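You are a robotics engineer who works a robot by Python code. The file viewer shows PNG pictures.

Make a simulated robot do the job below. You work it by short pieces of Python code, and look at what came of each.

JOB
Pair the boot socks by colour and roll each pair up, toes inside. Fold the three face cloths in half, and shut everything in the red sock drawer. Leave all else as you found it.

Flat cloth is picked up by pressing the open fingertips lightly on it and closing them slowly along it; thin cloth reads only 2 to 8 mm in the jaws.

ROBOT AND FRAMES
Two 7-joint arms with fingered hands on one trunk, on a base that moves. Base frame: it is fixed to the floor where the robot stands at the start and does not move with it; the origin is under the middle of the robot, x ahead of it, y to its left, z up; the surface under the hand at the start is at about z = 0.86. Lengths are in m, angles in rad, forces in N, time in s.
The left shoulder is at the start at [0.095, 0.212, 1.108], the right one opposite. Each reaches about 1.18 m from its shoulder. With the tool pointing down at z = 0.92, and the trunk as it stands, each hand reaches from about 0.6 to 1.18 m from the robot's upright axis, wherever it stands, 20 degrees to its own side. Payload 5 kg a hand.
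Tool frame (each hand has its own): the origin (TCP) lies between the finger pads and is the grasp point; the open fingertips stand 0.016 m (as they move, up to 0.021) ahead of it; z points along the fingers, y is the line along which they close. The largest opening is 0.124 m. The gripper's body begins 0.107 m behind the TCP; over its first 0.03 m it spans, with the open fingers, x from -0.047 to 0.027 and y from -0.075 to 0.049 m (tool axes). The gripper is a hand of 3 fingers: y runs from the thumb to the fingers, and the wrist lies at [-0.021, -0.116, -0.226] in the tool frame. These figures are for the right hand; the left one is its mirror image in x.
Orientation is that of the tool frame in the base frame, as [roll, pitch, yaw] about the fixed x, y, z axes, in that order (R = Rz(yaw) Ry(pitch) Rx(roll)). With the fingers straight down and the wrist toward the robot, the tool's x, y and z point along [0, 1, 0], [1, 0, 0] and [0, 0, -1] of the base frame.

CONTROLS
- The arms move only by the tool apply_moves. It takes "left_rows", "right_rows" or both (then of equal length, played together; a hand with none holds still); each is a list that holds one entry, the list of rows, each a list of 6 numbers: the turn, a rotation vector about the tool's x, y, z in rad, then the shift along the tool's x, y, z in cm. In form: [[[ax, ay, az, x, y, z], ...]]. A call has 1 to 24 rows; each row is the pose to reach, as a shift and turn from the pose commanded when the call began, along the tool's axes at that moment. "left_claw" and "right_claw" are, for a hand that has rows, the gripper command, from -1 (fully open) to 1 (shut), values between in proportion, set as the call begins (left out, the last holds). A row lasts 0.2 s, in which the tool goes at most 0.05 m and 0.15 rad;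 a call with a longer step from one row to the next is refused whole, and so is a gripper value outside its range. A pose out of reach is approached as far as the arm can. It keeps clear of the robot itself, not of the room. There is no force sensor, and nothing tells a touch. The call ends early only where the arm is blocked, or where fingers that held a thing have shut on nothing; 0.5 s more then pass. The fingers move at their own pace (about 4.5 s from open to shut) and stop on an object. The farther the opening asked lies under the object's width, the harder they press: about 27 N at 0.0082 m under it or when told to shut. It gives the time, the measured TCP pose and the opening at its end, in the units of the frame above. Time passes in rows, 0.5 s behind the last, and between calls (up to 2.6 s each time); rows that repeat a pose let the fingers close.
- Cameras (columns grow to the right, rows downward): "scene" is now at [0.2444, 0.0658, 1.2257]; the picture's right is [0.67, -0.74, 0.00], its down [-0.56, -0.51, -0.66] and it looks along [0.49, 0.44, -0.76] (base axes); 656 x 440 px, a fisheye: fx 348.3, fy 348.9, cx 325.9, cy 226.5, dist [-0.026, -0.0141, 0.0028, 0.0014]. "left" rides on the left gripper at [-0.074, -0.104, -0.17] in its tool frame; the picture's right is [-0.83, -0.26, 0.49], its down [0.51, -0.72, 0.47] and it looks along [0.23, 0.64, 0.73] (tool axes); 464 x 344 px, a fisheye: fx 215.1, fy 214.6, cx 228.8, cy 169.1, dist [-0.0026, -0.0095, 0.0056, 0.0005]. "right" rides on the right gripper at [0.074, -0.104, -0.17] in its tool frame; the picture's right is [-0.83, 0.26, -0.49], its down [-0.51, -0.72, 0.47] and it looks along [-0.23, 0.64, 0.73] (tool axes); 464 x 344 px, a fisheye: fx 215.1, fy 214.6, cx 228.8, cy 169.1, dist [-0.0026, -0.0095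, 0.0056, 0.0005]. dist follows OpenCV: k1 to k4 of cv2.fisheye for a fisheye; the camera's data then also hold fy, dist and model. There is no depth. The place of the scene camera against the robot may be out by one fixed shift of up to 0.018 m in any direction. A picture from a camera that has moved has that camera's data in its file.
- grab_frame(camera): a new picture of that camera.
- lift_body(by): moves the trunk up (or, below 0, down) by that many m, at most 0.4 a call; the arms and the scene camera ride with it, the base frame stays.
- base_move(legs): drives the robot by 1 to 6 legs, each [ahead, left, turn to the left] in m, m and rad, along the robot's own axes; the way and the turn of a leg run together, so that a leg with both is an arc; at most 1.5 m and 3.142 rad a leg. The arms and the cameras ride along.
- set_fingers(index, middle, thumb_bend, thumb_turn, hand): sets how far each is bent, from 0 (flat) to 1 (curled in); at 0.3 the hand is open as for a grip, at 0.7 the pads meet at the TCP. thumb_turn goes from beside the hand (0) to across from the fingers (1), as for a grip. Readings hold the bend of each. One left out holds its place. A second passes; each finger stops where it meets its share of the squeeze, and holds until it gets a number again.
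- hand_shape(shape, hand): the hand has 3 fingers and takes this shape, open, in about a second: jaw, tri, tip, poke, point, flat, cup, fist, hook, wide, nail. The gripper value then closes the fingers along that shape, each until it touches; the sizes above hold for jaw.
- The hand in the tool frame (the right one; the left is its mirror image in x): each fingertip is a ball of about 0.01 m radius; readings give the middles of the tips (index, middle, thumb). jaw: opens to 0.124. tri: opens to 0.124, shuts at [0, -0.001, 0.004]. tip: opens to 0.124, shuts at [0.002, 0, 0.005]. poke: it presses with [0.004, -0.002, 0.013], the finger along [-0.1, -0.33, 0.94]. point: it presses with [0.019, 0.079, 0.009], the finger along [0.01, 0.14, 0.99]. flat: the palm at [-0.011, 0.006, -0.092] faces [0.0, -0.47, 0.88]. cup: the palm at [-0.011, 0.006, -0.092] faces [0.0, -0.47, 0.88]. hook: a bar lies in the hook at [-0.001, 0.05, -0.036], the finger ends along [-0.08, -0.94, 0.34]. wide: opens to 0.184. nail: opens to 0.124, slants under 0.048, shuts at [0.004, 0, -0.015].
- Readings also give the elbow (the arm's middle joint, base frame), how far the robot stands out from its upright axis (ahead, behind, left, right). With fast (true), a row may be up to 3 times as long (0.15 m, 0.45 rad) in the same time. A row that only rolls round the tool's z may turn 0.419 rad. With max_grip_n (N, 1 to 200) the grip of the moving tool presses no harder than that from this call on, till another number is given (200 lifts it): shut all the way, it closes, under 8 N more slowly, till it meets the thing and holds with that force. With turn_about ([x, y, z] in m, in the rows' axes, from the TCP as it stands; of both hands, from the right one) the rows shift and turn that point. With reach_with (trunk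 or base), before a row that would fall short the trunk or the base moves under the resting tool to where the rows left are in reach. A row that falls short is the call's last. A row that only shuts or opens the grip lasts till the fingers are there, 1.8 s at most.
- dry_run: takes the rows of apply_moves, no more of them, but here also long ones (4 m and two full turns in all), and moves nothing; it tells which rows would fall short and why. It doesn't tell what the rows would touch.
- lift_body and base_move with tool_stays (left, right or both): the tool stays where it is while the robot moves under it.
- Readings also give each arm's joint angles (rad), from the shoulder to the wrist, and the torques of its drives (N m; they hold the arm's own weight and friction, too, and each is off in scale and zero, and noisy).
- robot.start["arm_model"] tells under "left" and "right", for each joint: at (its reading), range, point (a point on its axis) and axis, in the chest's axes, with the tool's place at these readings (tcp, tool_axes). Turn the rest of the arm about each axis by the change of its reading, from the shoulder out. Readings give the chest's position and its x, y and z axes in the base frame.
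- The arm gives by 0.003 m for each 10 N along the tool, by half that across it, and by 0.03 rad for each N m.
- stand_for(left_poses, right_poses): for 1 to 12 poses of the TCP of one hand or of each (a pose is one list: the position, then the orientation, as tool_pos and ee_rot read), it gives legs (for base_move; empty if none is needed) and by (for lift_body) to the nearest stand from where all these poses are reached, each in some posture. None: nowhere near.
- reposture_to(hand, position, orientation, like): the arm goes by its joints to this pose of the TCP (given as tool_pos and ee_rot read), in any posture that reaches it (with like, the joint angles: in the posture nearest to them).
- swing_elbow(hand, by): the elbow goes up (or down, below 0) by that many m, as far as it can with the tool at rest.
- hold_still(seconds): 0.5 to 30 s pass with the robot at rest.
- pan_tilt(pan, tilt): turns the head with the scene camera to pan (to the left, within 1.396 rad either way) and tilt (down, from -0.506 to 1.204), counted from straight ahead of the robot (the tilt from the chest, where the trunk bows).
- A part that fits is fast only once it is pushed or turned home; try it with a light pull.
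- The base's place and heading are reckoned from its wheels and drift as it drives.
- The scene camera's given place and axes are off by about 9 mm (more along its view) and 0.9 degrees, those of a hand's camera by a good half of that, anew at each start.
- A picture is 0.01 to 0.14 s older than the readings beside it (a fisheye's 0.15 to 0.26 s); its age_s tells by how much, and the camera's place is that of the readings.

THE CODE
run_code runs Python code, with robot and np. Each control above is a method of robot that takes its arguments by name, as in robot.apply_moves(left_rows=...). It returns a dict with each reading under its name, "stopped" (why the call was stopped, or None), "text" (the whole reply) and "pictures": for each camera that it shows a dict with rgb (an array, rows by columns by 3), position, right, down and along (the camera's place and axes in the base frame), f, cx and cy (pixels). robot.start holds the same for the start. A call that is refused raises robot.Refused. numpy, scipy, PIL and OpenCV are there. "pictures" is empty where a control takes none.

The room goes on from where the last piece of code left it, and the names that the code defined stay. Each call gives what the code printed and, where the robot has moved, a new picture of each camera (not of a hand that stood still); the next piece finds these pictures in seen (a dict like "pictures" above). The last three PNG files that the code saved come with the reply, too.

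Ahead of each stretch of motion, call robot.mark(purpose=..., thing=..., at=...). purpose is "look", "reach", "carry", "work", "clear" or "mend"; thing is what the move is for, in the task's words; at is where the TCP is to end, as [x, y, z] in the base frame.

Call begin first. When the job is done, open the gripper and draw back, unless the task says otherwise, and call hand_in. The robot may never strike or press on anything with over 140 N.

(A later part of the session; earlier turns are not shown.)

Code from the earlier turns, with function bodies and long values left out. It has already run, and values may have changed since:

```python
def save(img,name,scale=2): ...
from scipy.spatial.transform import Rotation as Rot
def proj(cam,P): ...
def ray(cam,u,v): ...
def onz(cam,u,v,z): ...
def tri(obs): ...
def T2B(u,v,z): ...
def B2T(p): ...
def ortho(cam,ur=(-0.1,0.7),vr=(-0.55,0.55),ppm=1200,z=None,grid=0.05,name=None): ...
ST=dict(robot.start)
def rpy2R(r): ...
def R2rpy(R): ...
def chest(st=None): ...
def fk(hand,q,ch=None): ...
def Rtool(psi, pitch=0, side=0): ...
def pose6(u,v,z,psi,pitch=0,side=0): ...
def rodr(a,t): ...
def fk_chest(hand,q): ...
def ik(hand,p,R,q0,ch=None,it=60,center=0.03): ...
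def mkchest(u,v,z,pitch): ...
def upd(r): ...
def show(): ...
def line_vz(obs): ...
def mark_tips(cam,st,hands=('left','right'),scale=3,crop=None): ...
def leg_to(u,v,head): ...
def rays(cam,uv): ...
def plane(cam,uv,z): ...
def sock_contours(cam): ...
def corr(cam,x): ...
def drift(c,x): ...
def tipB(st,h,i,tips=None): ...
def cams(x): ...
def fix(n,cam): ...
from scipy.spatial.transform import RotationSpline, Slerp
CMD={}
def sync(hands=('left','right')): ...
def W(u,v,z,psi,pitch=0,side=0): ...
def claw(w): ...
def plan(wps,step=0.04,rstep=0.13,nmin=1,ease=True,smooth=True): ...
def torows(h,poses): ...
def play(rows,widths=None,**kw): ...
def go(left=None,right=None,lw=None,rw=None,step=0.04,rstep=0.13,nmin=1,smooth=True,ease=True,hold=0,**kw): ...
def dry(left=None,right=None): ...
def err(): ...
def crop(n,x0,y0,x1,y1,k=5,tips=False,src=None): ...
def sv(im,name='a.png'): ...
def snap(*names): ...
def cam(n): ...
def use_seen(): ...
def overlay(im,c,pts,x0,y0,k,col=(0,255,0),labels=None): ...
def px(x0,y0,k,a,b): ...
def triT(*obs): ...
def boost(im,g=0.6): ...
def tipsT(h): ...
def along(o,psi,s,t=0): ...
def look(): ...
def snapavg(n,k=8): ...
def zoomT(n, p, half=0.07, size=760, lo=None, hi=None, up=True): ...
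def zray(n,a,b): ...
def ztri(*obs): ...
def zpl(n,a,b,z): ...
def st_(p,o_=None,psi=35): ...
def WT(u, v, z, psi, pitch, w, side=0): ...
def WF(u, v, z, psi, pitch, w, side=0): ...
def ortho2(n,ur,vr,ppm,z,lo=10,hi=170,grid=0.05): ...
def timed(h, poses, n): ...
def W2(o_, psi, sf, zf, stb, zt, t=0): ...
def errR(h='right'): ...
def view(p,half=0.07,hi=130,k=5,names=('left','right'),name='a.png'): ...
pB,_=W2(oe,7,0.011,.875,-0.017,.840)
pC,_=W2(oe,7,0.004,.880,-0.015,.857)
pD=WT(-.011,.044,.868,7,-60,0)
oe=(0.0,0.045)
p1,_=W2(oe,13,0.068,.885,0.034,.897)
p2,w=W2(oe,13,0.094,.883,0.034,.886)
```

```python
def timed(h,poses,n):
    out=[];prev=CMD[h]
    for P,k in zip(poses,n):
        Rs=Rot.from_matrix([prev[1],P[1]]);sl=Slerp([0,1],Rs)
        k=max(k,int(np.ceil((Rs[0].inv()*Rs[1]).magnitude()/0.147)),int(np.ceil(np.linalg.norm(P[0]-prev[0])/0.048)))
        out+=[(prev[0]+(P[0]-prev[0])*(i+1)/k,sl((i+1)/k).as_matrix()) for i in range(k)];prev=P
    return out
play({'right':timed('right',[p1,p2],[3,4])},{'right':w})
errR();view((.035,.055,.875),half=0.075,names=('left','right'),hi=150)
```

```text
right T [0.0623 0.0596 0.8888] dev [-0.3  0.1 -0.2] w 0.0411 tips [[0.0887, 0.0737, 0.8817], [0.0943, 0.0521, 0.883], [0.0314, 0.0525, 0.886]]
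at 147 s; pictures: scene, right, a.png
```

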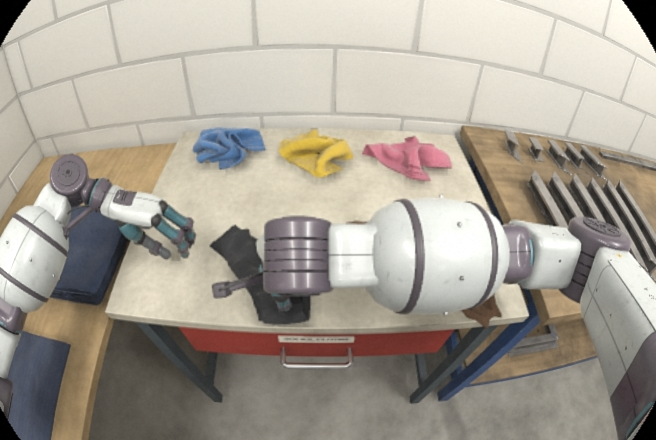

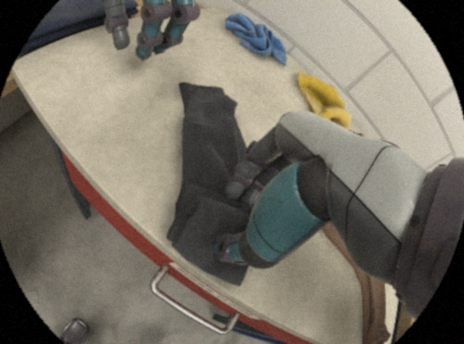

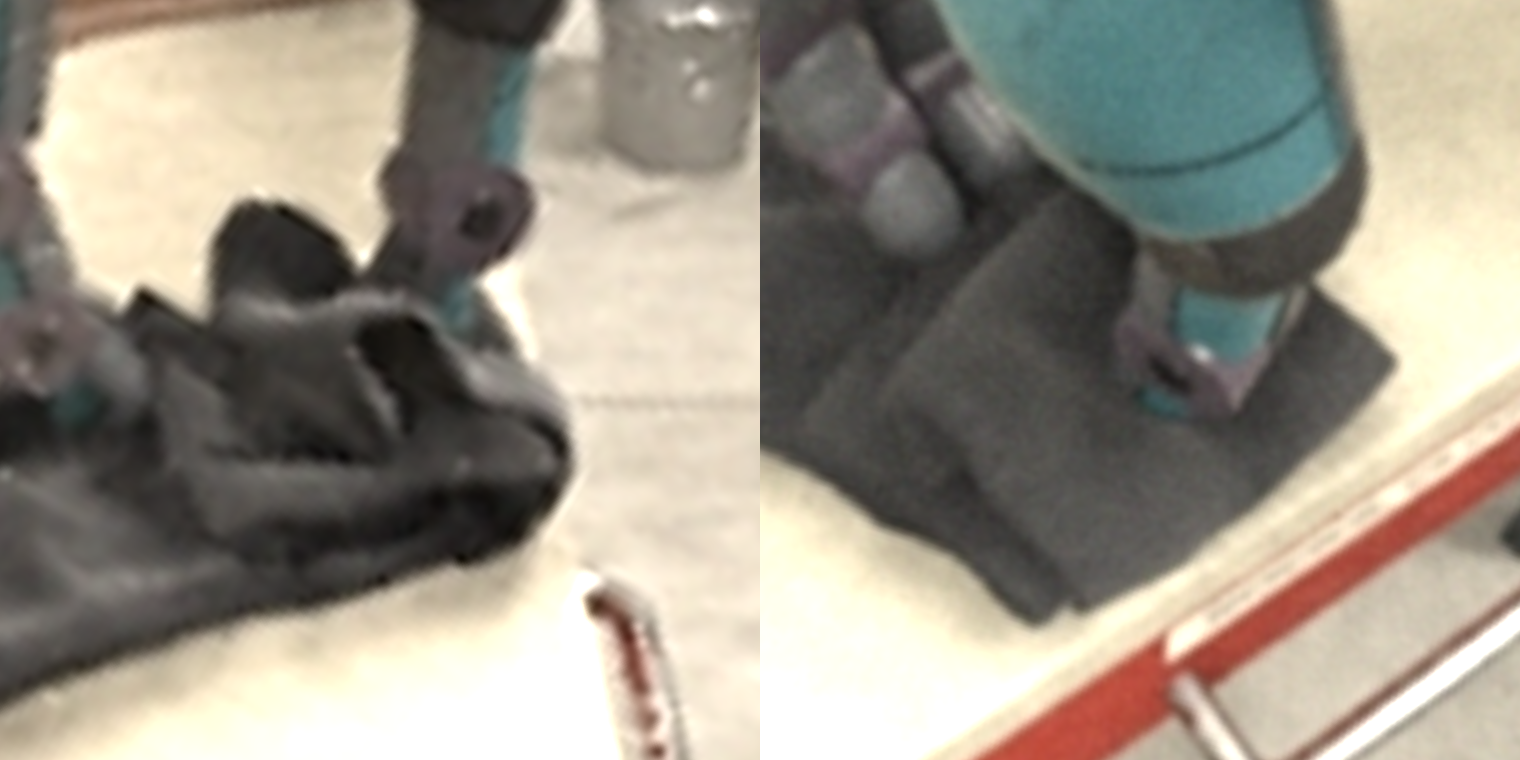

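```python
robot.mark(purpose='work',thing='grey boot socks, rolling',at=list(T2B(-0.005,.045,.85)))
oe=(0.0,0.047)
p0,_=W2(oe,12,0.085,.915,0.033,.887);p1,_=W2(oe,11,0.058,.922,0.026,.891);p2,_=W2(oe,10,0.046,.900,0.006,.903);p3,w=W2(oe,10,0.043,.878,0.003,.888)
play({'right':timed('right',[p0,p1,p2,p3],[3,2,4,3])},{'right':w})
errR();view((.035,.055,.875),half=0.075,names=('left','right'),hi=150)
```

```text
STOPPED: stopped in row 10 (right hand): the held thing left the tool; the commanded pose is now the measured one
short: {'right': np.float64(0.02171166027718452)}
clock: 149.4
left_tool_pos: [0.5305, 0.6633, 0.93]
left_ee_rot: [2.79, 0.0, 0.34]
left_grip_width: 0.0289
left_shape: jaw
left_bend: [0.61, 0.6, 0.61, 1.0]
left_fingertips: [[-0.0095, 0.0242, 0.005], [0.0153, 0.0238, 0.0057], [0.0002, -0.0259, 0.005]]
left_joint angles: [0.67, 0.864, -0.246, 1.747, 1.861, -1.447, -1.199]
left_joint torques: [29.23, 23.16, 15.75, 7.13, 1.26, 0.55, 0.25]
left_elbow: [0.0547, 0.805, 1.019]
right_tool_pos: [0.52, 0.4296, 0.9075]
right_ee_rot: [2.799, -0.003, 2.101]
right_grip_width: 0.0211
right_shape: jaw
right_bend: [0.64, 0.63, 0.63, 1.0]
right_fingertips: [[0.
Traceback (most recent call last):
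  File "code59", line 5, in <module>
    play({'right':timed('right',[p0,p1,p2,p3],[3,2,4,3])},{'right':w})
    ~~~~^^^^^^^^^^^^^^^^^^^^^^^^^^^^^^^^^^^^^^^^^^^^^^^^^^^^^^^^^^^^^^
  File "code12", line 45, in play
    print('short:',errs);print(r['text'][:600]);sync(hs);raise RuntimeError('move ended short')
                                                         ^^^^^^^^^^^^^^^^^^^^^^^^^^^^^^^^^^^^^^
RuntimeError: move ended short
at 150 s; pictures: scene, right
```

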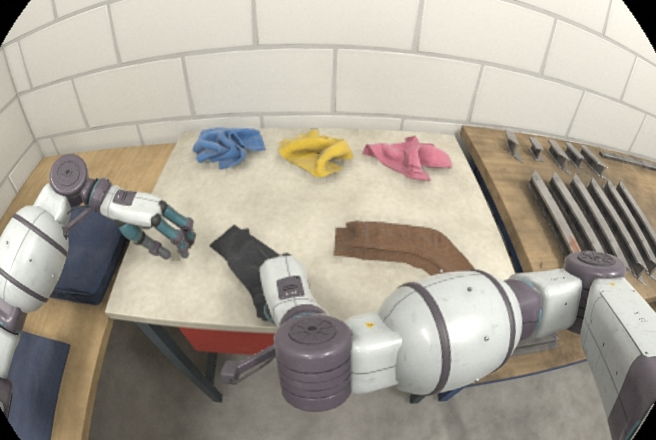

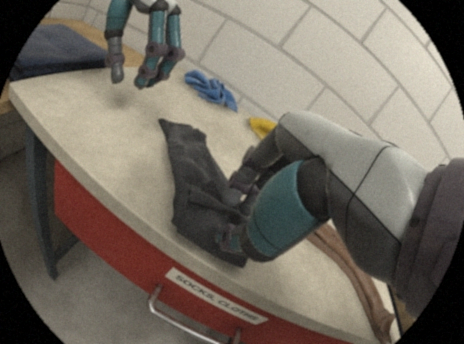

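```python
errR();view((.035,.055,.875),half=0.075,names=('left','right'),hi=150)
```

```text
right T [0.0316 0.0531 0.9075] dev [0. 0. 0.] w 0.0211 tips [[0.0503, 0.065, 0.9099], [0.0543, 0.0419, 0.9089], [0.0123, 0.0498, 0.897]]
at 150 s; pictures: a.png
```

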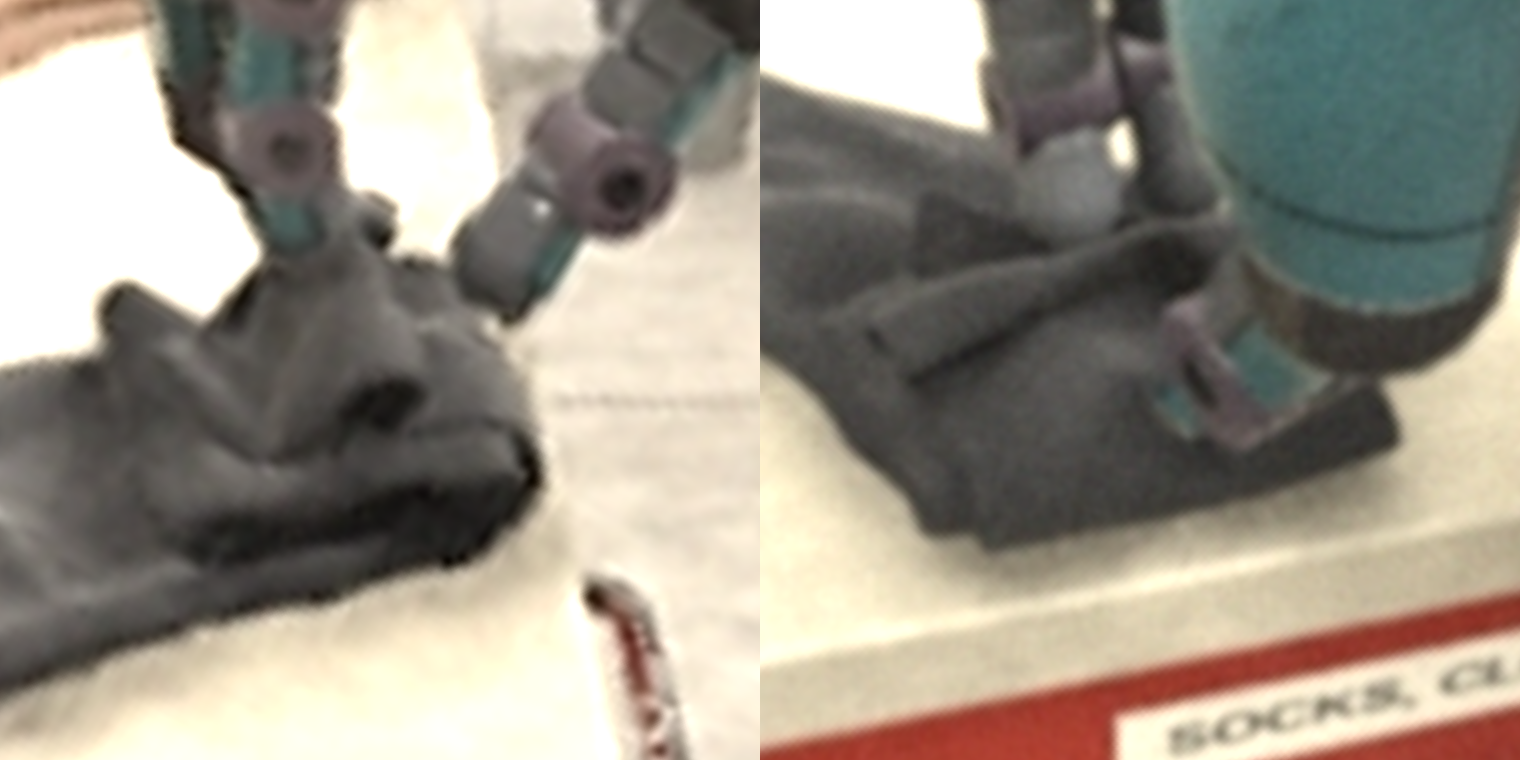

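```python
w=0.021
robot.mark(purpose='work',thing='grey boot socks, rolling',at=list(T2B(0.025,.05,.885)))
go(right=[WF(.054,.056,.928,10,-12,w),WF(.016,.050,.926,10,0,w),WF(.012,.049,.903,10,10,w),WF(.030,.052,.890,10,12,w),WF(.045,.055,.878,10,12,w)],step=0.012)
errR();view((.035,.055,.875),half=0.075,names=('left','right'),hi=150)
```

```text
right T [0.0258 0.052  0.888 ] dev [-0.5  0.3  0.8] w 0.0221 tips [[0.0428, 0.0631, 0.8797], [0.0462, 0.0402, 0.8786], [0.004, 0.048, 0.8894]]
at 154 s; pictures: scene, right, a.png
```

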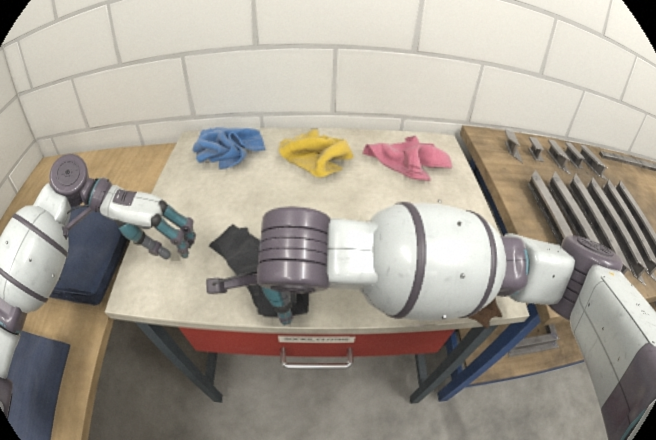

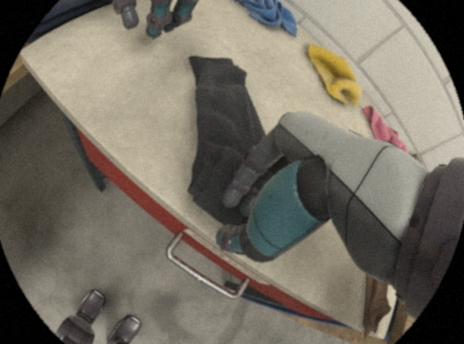

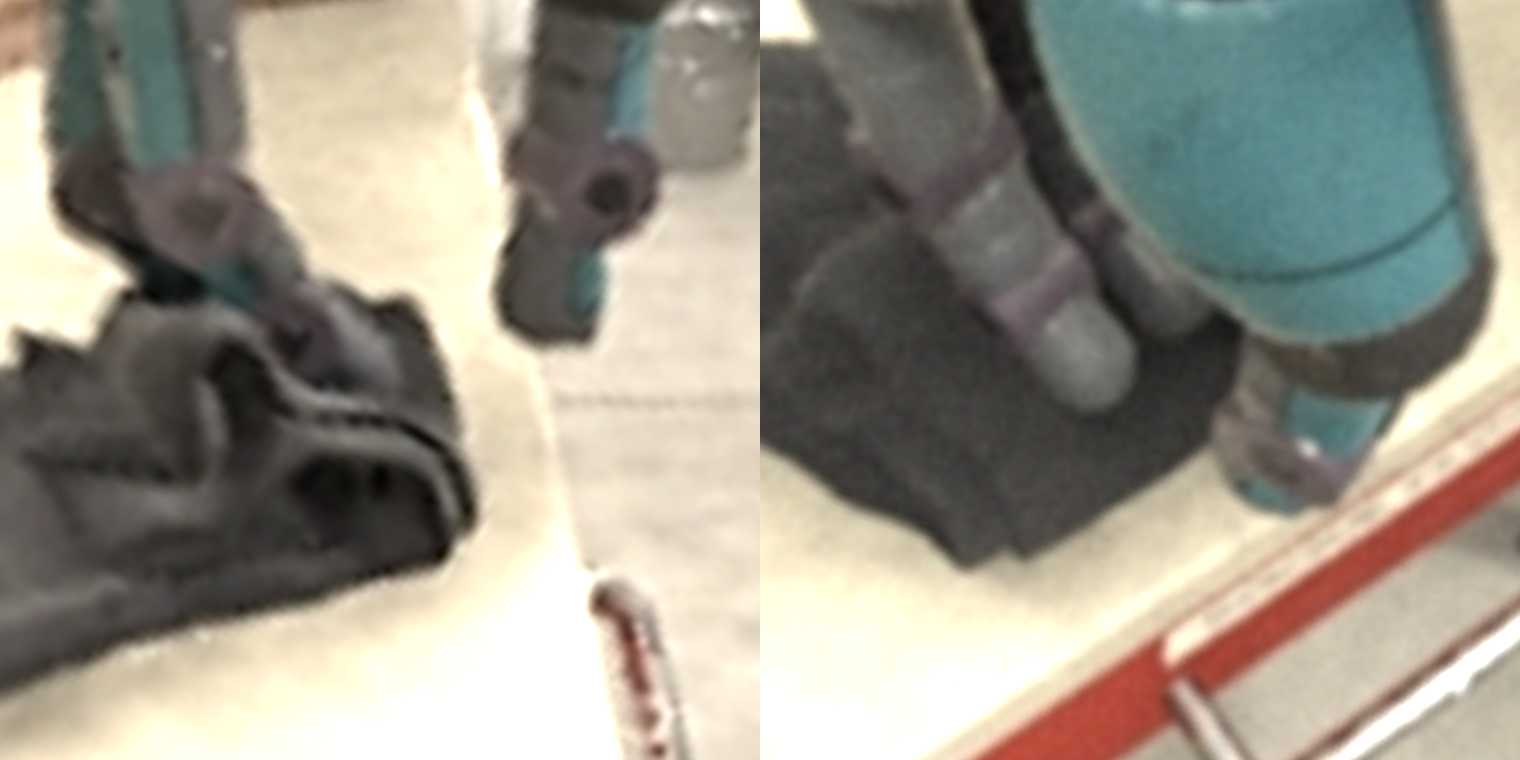

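```python
robot.mark(purpose='work',thing='grey boot socks, rolling',at=list(T2B(-.012,.045,.85)))
w=0.042
go(right=[WF(.025,.051,.876,9,10,0.032),WF(.003,.047,.876,8,4,w),WF(.002,.047,.877,7,-30,w),WF(.001,.047,.877,7,-68,w)],rw=w,step=0.011,rstep=0.14)
errR();view((.01,.05,.868),half=0.075,names=('left','right'),hi=170)
```

```text
right T [-0.0155  0.0448  0.8507] dev [-0.3 -0.2  0.6] w 0.0418 tips [[-0.0008, 0.0548, 0.8777], [0.0014, 0.0317, 0.8781], [-0.0239, 0.0434, 0.8193]]
at 157 s; pictures: scene, right, a.png
```

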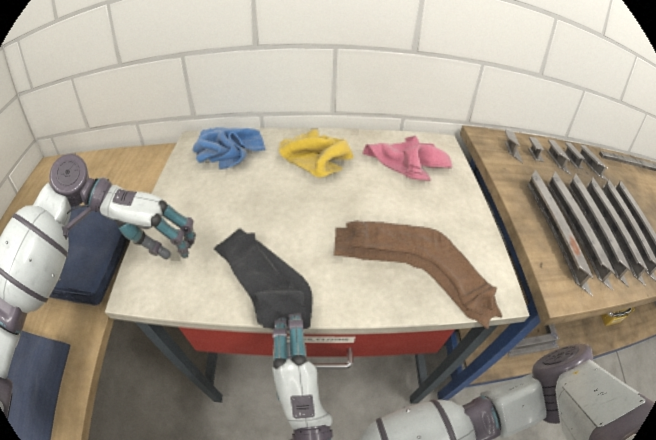

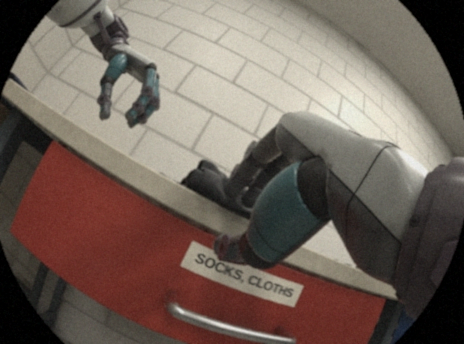

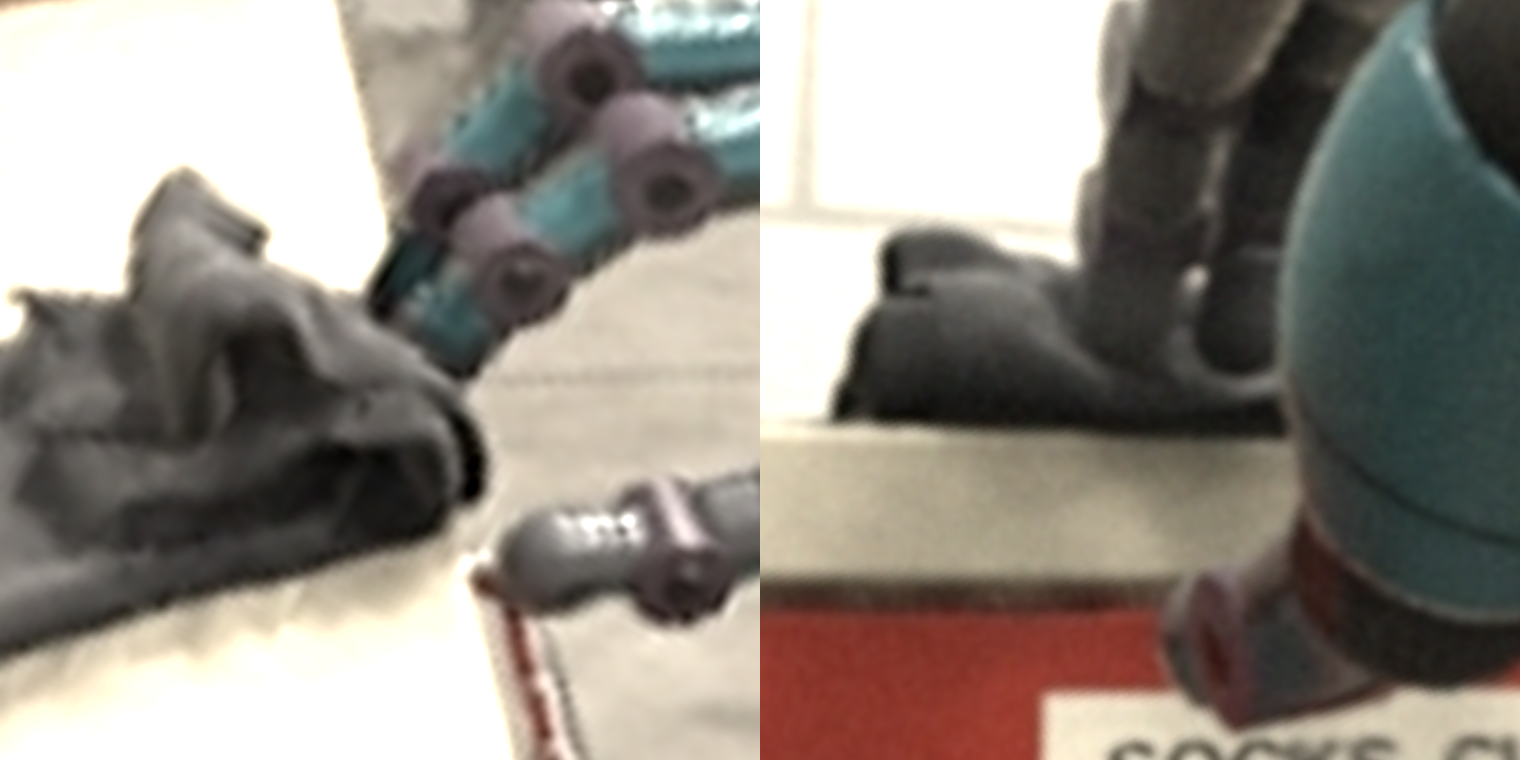

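```python
robot.mark(purpose='work',thing='grey boot socks, rolling',at=list(T2B(-.012,.045,.85)))
w=0.06
go(right=[WF(.003,.047,.899,7,-60,0.05),WF(.028,.050,.908,7,-46,w),WF(.037,.051,.897,7,-43,w),WF(.038,.051,.875,7,-43,w)],rw=w,step=0.009,rstep=0.1)
errR()
go(right=[WF(.020,.049,.875,7,-50,w),WF(.003,.047,.875,7,-62,w)],step=0.009)
errR();view((.01,.05,.868),half=0.075,names=('left','right'),hi=170)
```

```text
right T [0.0049 0.0469 0.8536] dev [-0.7 -0.1  2.2] w 0.0588 tips [[0.0363, 0.0589, 0.8774], [0.0393, 0.036, 0.8775], [-0.0229, 0.0434, 0.8237]]
right T [-0.0205  0.0439  0.8438] dev [-0.4 -0.3  1.8] w 0.0598 tips [[0.0011, 0.0554, 0.8759], [0.0045, 0.0311, 0.8765], [-0.0372, 0.0418, 0.8065]]
at 162 s; pictures: scene, right, a.png
```

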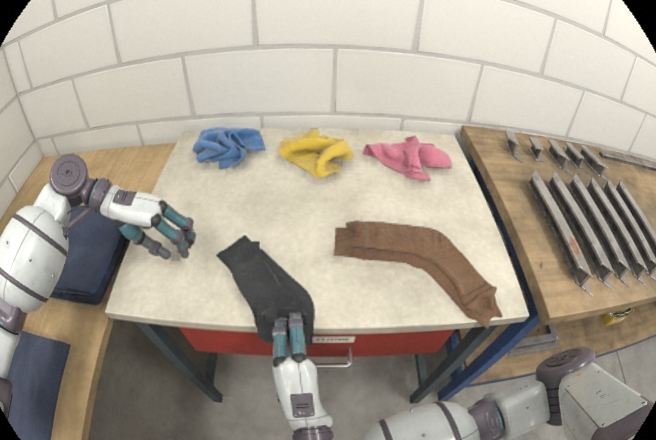

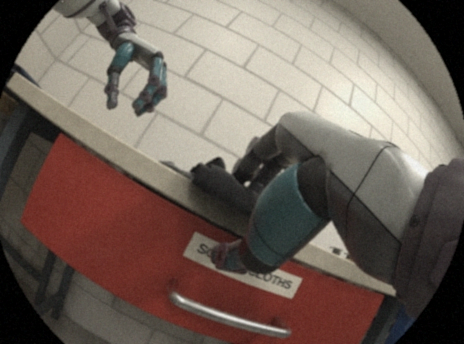

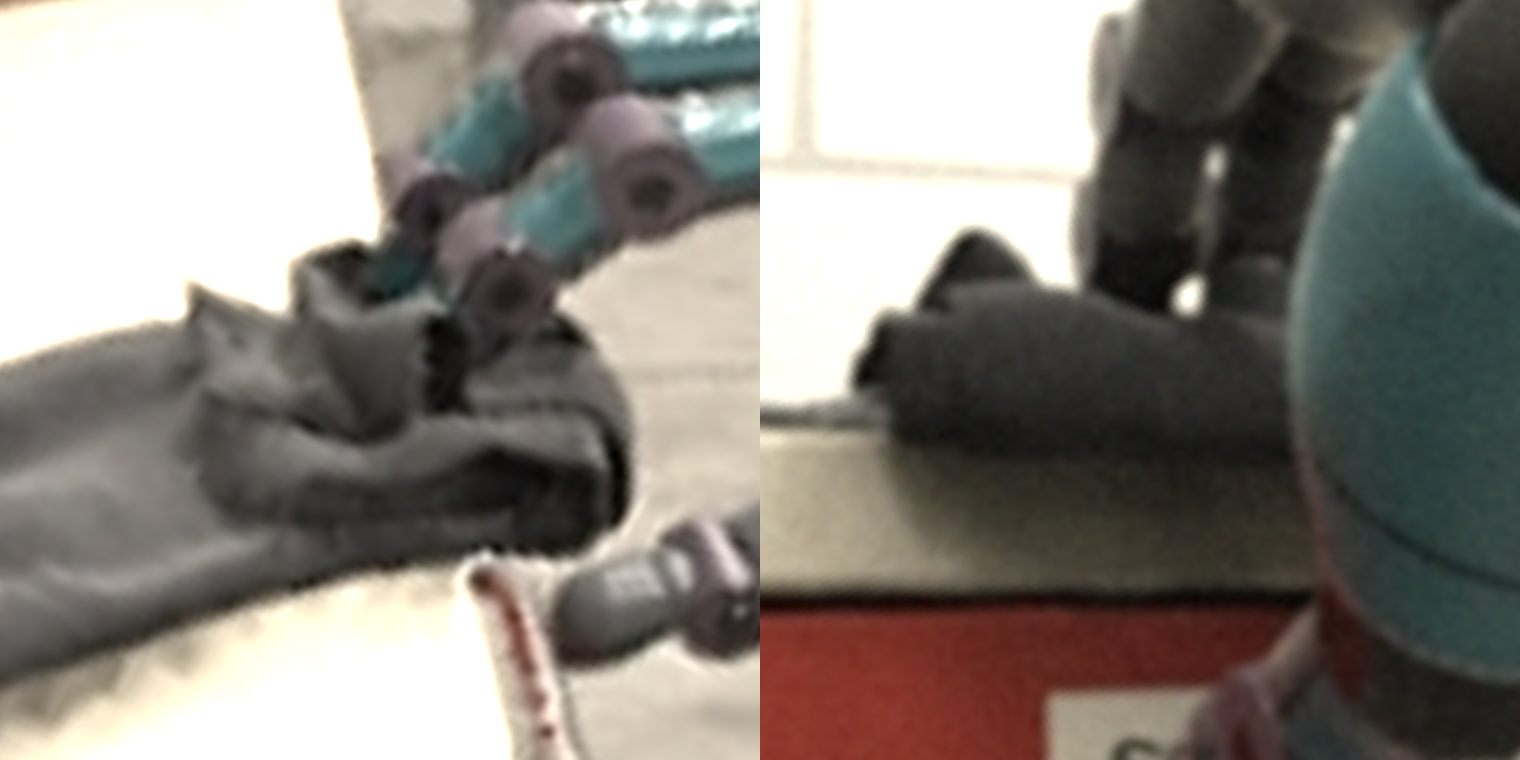

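```python
oe=(0.0,0.045)
robot.mark(purpose='work',thing='grey boot socks, rolling',at=list(T2B(0.055,.072,.91)))
pB,_=W2(oe,7,0.002,.876,-0.018,.835);pC,_=W2(oe,7,-0.001,.880,-0.015,.853);pD=WT(-.013,.044,.864,7,-64,0)
play({'right':timed('right',[pB,pC,pD,pD],[6,3,3,2])},{'right':0})
errR();print(ST['right_fingertips'])
go(right=[W(-.008,.045,.905,9,-40),W(.002,.048,.932,16,0),W(.026,.058,.930,25,30),W(.056,.074,.910,32,48)],step=0.014,rstep=0.14)
errR();view((.045,.07,.885),half=0.08,names=('left','right','scene'),hi=150)
```

```text
right T [-0.0122  0.0439  0.8749] dev [ 0.  -0.2  0.2] w 0.0 tips [[-0.0042, 0.0497, 0.8805], [-0.0013, 0.0292, 0.8794], [-0.0156, 0.0425, 0.8582]]
[[0.0047, 0.0088, 0.0053], [-0.016, 0.008, 0.0061], [-0.001, -0.0166, 0.0041]]
right T [0.0559 0.0737 0.9105] dev [-0.1 -0.3  0.5] w 0.0 tips [[0.0547, 0.0785, 0.9016], [0.0638, 0.0611, 0.9028], [0.0442, 0.0667, 0.9206]]
at 171 s; pictures: scene, right, a.png
```

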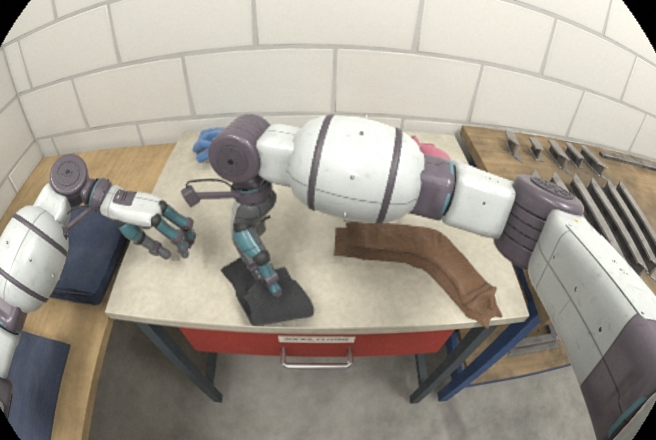

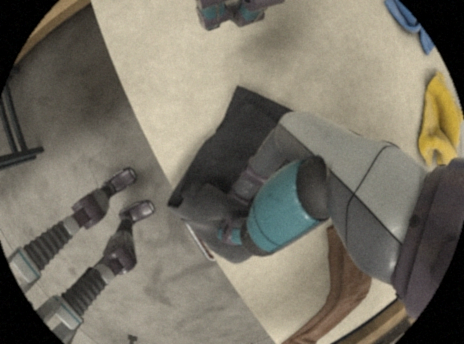

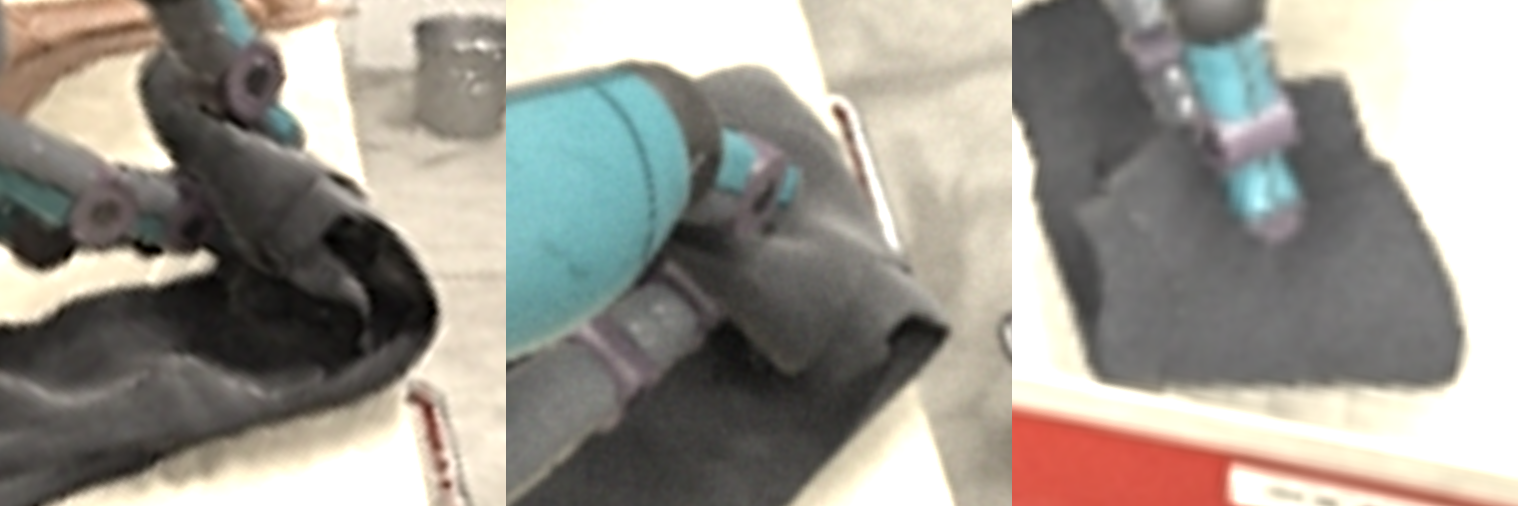

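```python
sv(np.hstack([ortho2('scene',(-0.05,0.25),(-0.04,0.26),2400,0.866),ortho2('right',(-0.05,0.25),(-0.04,0.26),2400,0.866)]),'b.png')
sv(np.hstack([zoomT('left',(.07,.09,.88),half=0.11,lo=5,hi=110),zoomT('right',(.07,.10,.87),half=0.11,lo=10,hi=110)]))
show()
```

```text
left T [0.1196 0.2696 0.9304] w 0.0289 elbow [-0.28  0.56  1.02] q [0.67, 0.864, -0.246, 1.747, 1.861, -1.447, -1.199]
right T [0.0559 0.0737 0.9105] w 0.0 elbow [ 0.01 -0.32  1.13] q [1.525, 0.276, -1.429, 1.667, 1.337, -1.768, 0.799]
at 171 s; pictures: b.png, a.png
```

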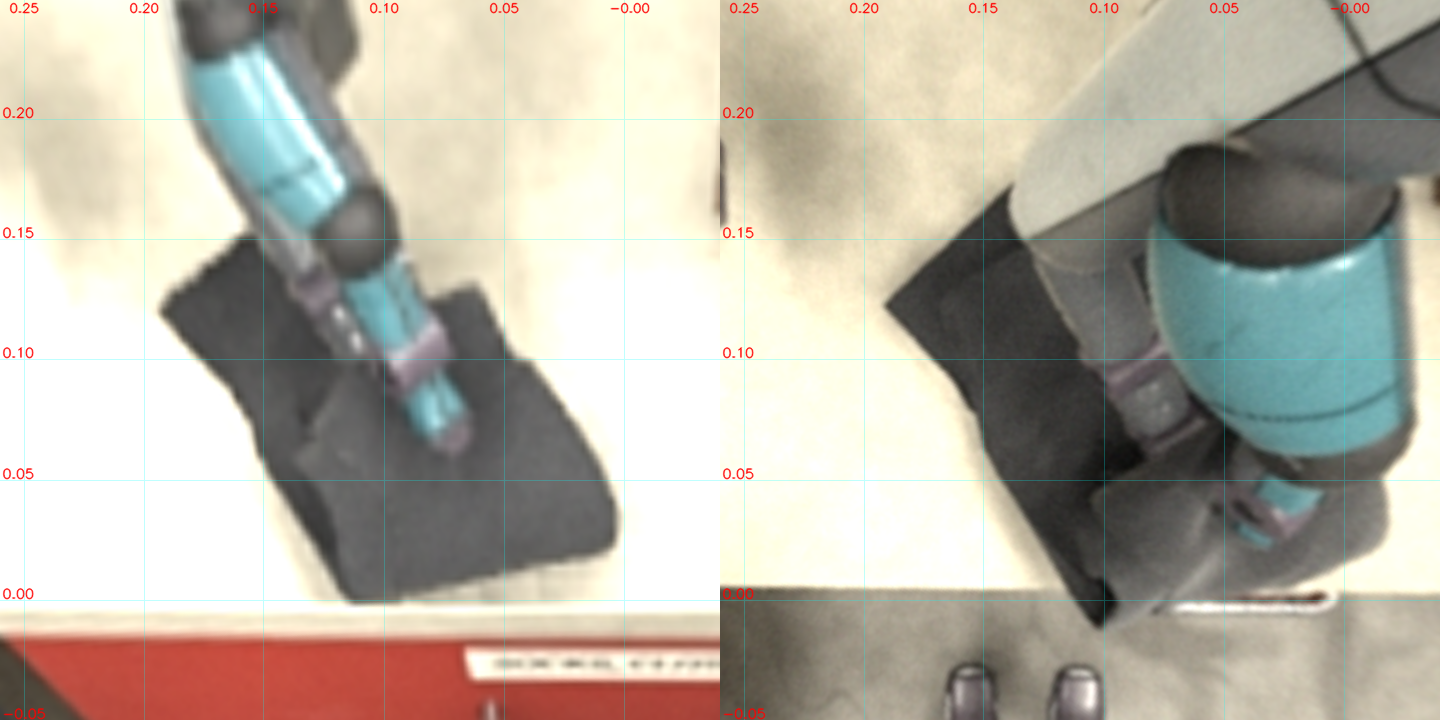

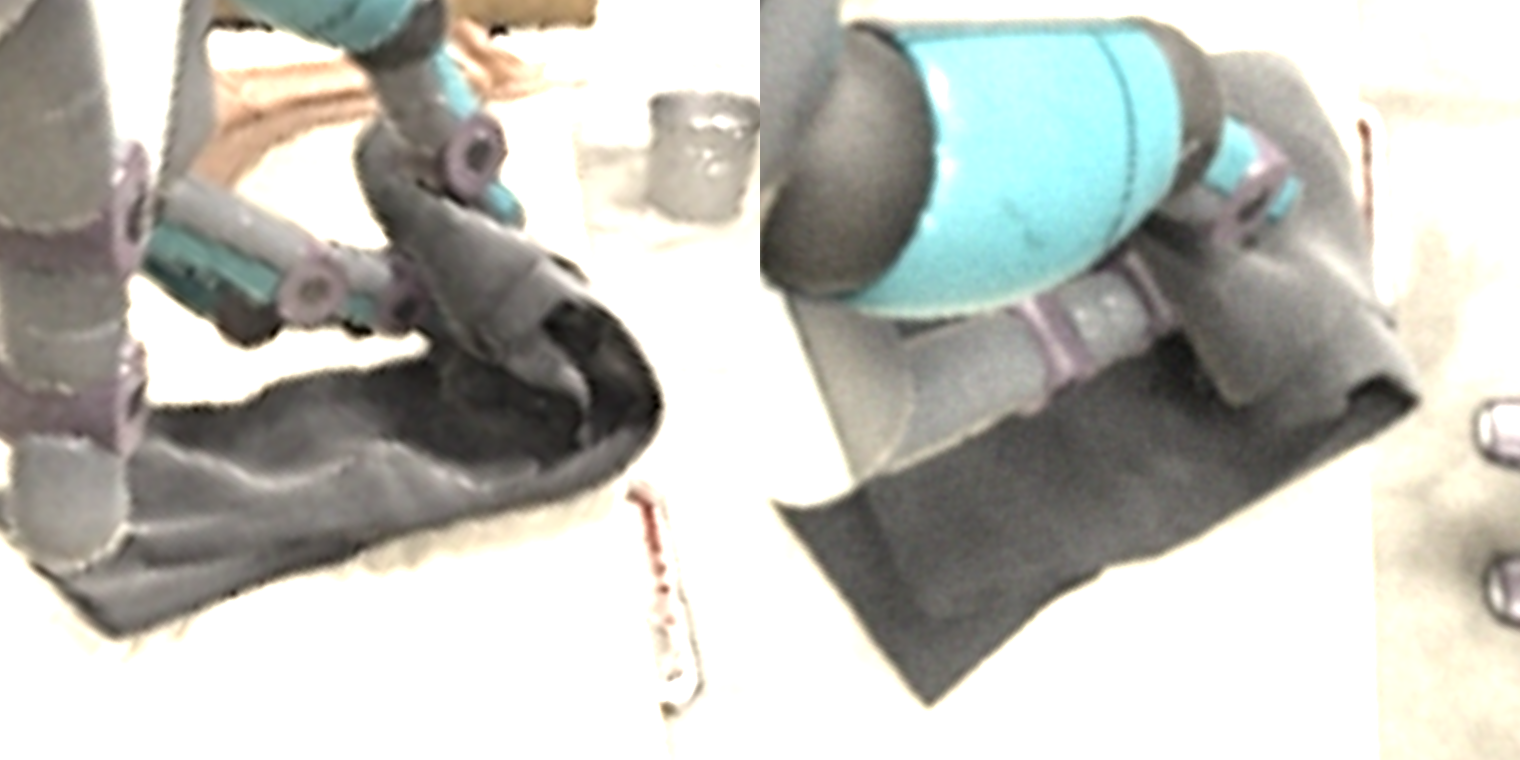

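```python
robot.mark(purpose='work',thing='grey boot socks, holding the cuffs',at=list(T2B(.116,.15,.875)))
r=upd(robot.hand_shape(shape='poke',hand='left'));print(ST['left_fingertips'],ST['left_bend'])
def WI(h,u,v,z,psi,pitch,side=0,i=0):
    R=Rtool(psi,pitch,side);return (T2B(u,v,z)-R@np.array(ST[h+'_fingertips'][i]),R)
pl=WI('left',.116,.150,.8715,-80,-40)
print([B2T(pl[0]+pl[1]@np.array(t)).round(3) for t in ST['left_fingertips']])
r=dry(left=[pl])
```

```text
[[-0.0039, 0.008, 0.0055], [0.013, -0.0042, -0.0515], [-0.0138, -0.0001, -0.045]] [0.68, 0.9, 1.0, 0.93]
[array([0.116, 0.15 , 0.872]), array([0.125, 0.198, 0.907]), array([0.1  , 0.186, 0.905])]
every row is in reach
left fingertips at the last pose, as now bent (base frame): [[0.563, 0.553, 0.869], [0.557, 0.6, 0.912], [0.54, 0.585, 0.907]]
at 173 s; pictures: scene, left
```

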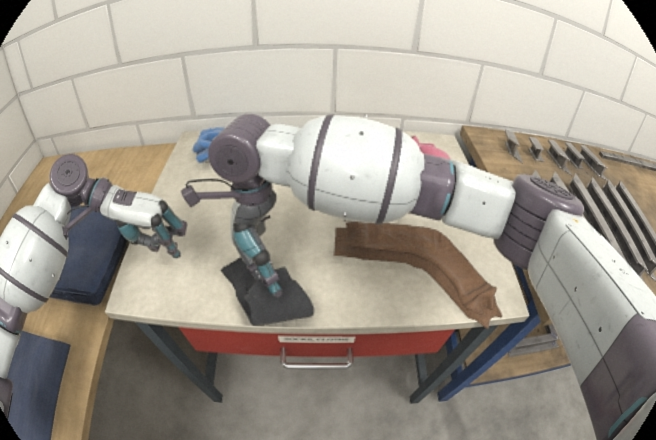

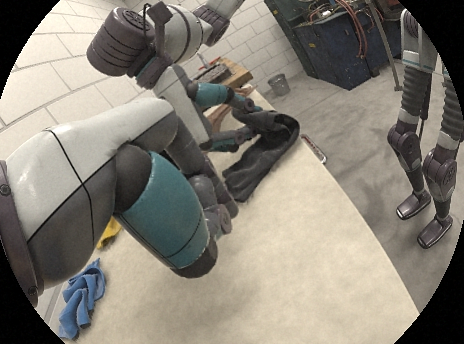

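```python
go(left=[WI('left',.118,.21,.905,-84,-36),WI('left',.116,.160,.893,-80,-40),WI('left',.115,.151,.871,-80,-40)],
   right=[W(.056,.073,.908,28,32),W(.055,.072,.906,24,22),W(.055,.072,.906,24,22)],step=0.018,rstep=0.12)
err()
robot.mark(purpose='work',thing='grey boot socks, rolling',at=list(T2B(.026,.056,.90)))
go(right=[W(.040,.064,.904,27,32),W(.026,.056,.900,30,45)],step=0.008,rstep=0.1)
err();view((.03,.07,.88),half=0.09,names=('left','right','scene'),hi=130)
```

```text
left T [0.1163 0.1607 0.8716] dev mm [-0.8 -0.5  1.5] rot [-0.001 -0.002  0.001] w 0.0 tips z [0.8684, 0.9133, 0.9073] tq [24.41, 17.8, 11.96, 11.11, 0.69, 0.23, 0.12]
right T [0.0546 0.0719 0.9063] dev mm [-0.4 -0.1  0.3] rot [ 0.004  0.003 -0.005] w 0.0 tips z [0.899, 0.8981, 0.9094] tq [28.96, -3.43, 11.24, -2.93, -0.37, 0.31, -0.29]
left T [0.1164 0.1605 0.8715] dev mm [-0.8 -0.7  1.4] rot [-0.001 -0.002  0.001] w 0.0 tips z [0.8692, 0.9132, 0.9072] tq [24.61, 16.86, 12.19, 10.03, 0.6, 0.45, -0.05]
right T [0.0259 0.0554 0.9003] dev mm [-0.1 -0.6  0.3] rot [ 0.    -0.002 -0.   ] w 0.0 tips z [0.8915, 0.8927, 0.9096] tq [30.94, -3.42, 11.12, -3.51, 0.26, -0.19, -0.2]
at 185 s; pictures: scene, right, left, a.png
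```

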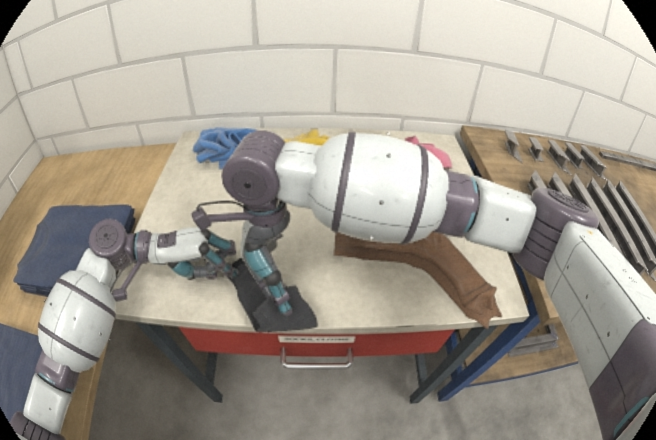

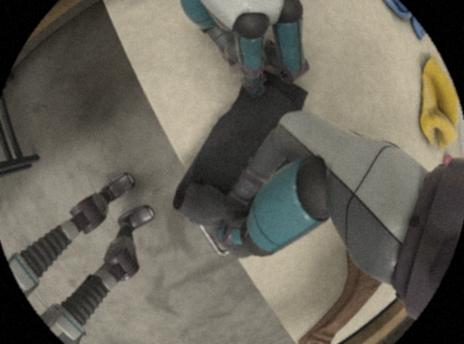

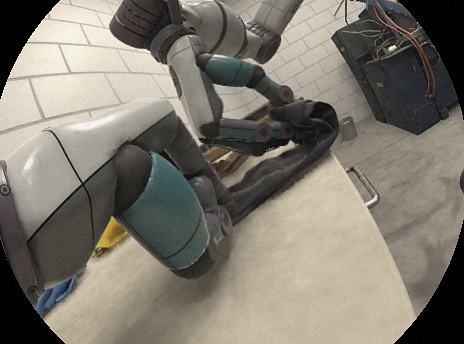

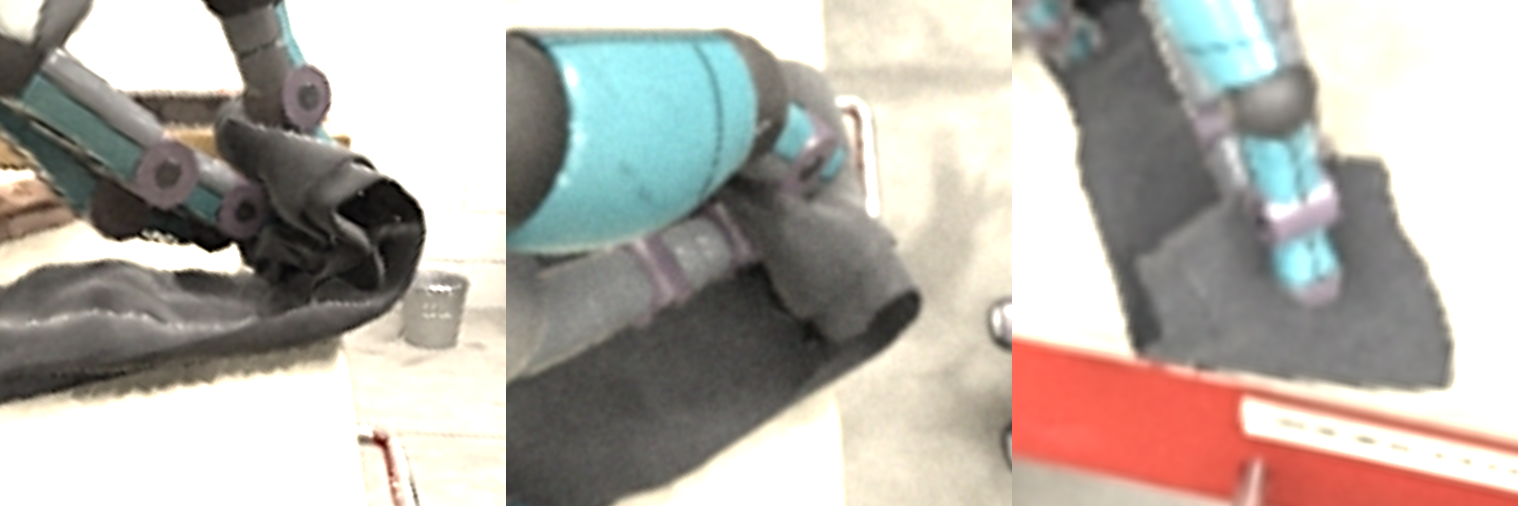

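```python
oe=(.026,.056)
robot.mark(purpose='work',thing='grey boot socks, rolling',at=list(T2B(0.05,.07,.89)))
p0,_=W2(oe,30,0.016,.887,-0.006,.905);p1,_=W2(oe,29,0.036,.884,0.004,.899);p2,w=W2(oe,27,0.058,.883,0.010,.893)
play({'right':timed('right',[p0,p1,p2],[1,3,3])},{'right':w})
errR();view((.03,.07,.88),half=0.09,names=('left','right'),hi=130)
```

```text
right T [0.0568 0.0713 0.8931] dev [-0.3 -0.6  0.7] w 0.0258 tips [[0.0702, 0.0869, 0.8848], [0.0828, 0.0663, 0.8836], [0.0407, 0.0626, 0.8947]]
at 187 s; pictures: scene, right, a.png
```

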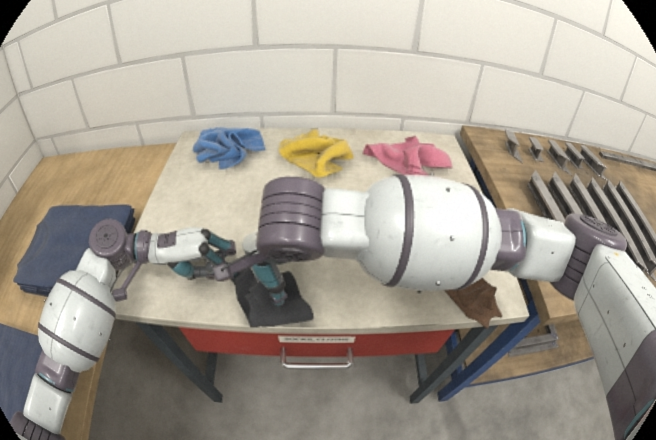

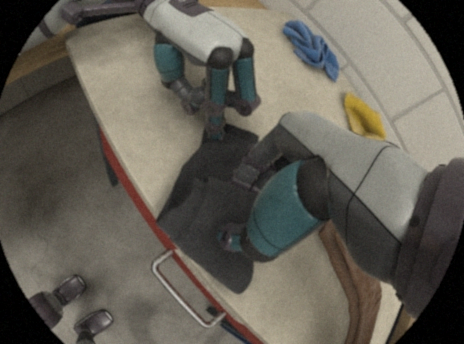

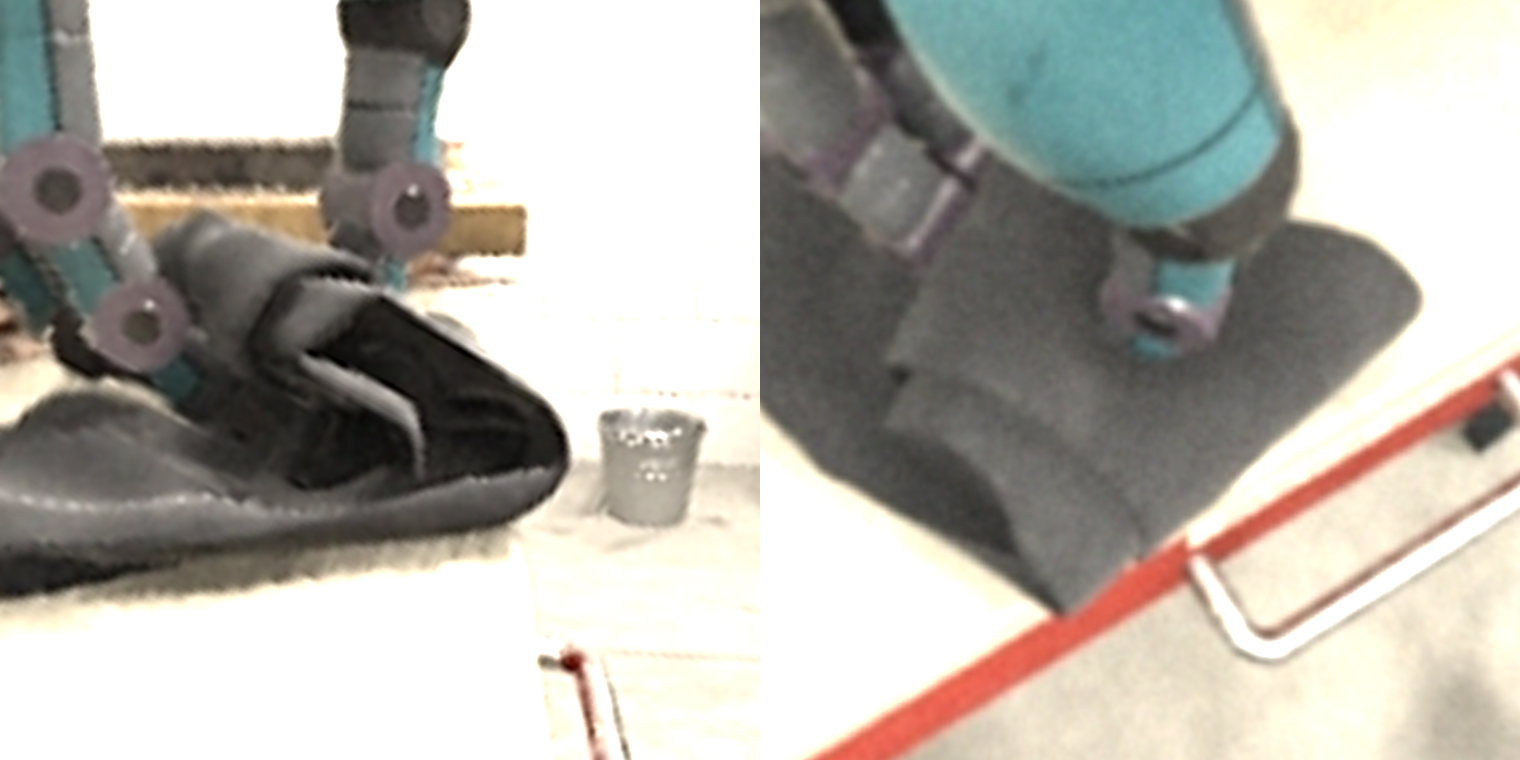

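```python
robot.mark(purpose='work',thing='grey boot socks, rolling',at=list(T2B(0.04,.064,.892)))
p2,w=W2(oe,27,0.060,.881,-0.018,.892)
play({'right':timed('right',[p2],[7])},{'right':w})
errR();view((.03,.07,.88),half=0.09,names=('left','right'),hi=130)
```

```text
right T [0.0453 0.0653 0.8908] dev [ 0.  -0.5 -0.2] w 0.0568 tips [[0.0748, 0.0896, 0.8801], [0.0867, 0.0686, 0.882], [0.0096, 0.0474, 0.893]]
at 192 s; pictures: scene, right, a.png
```

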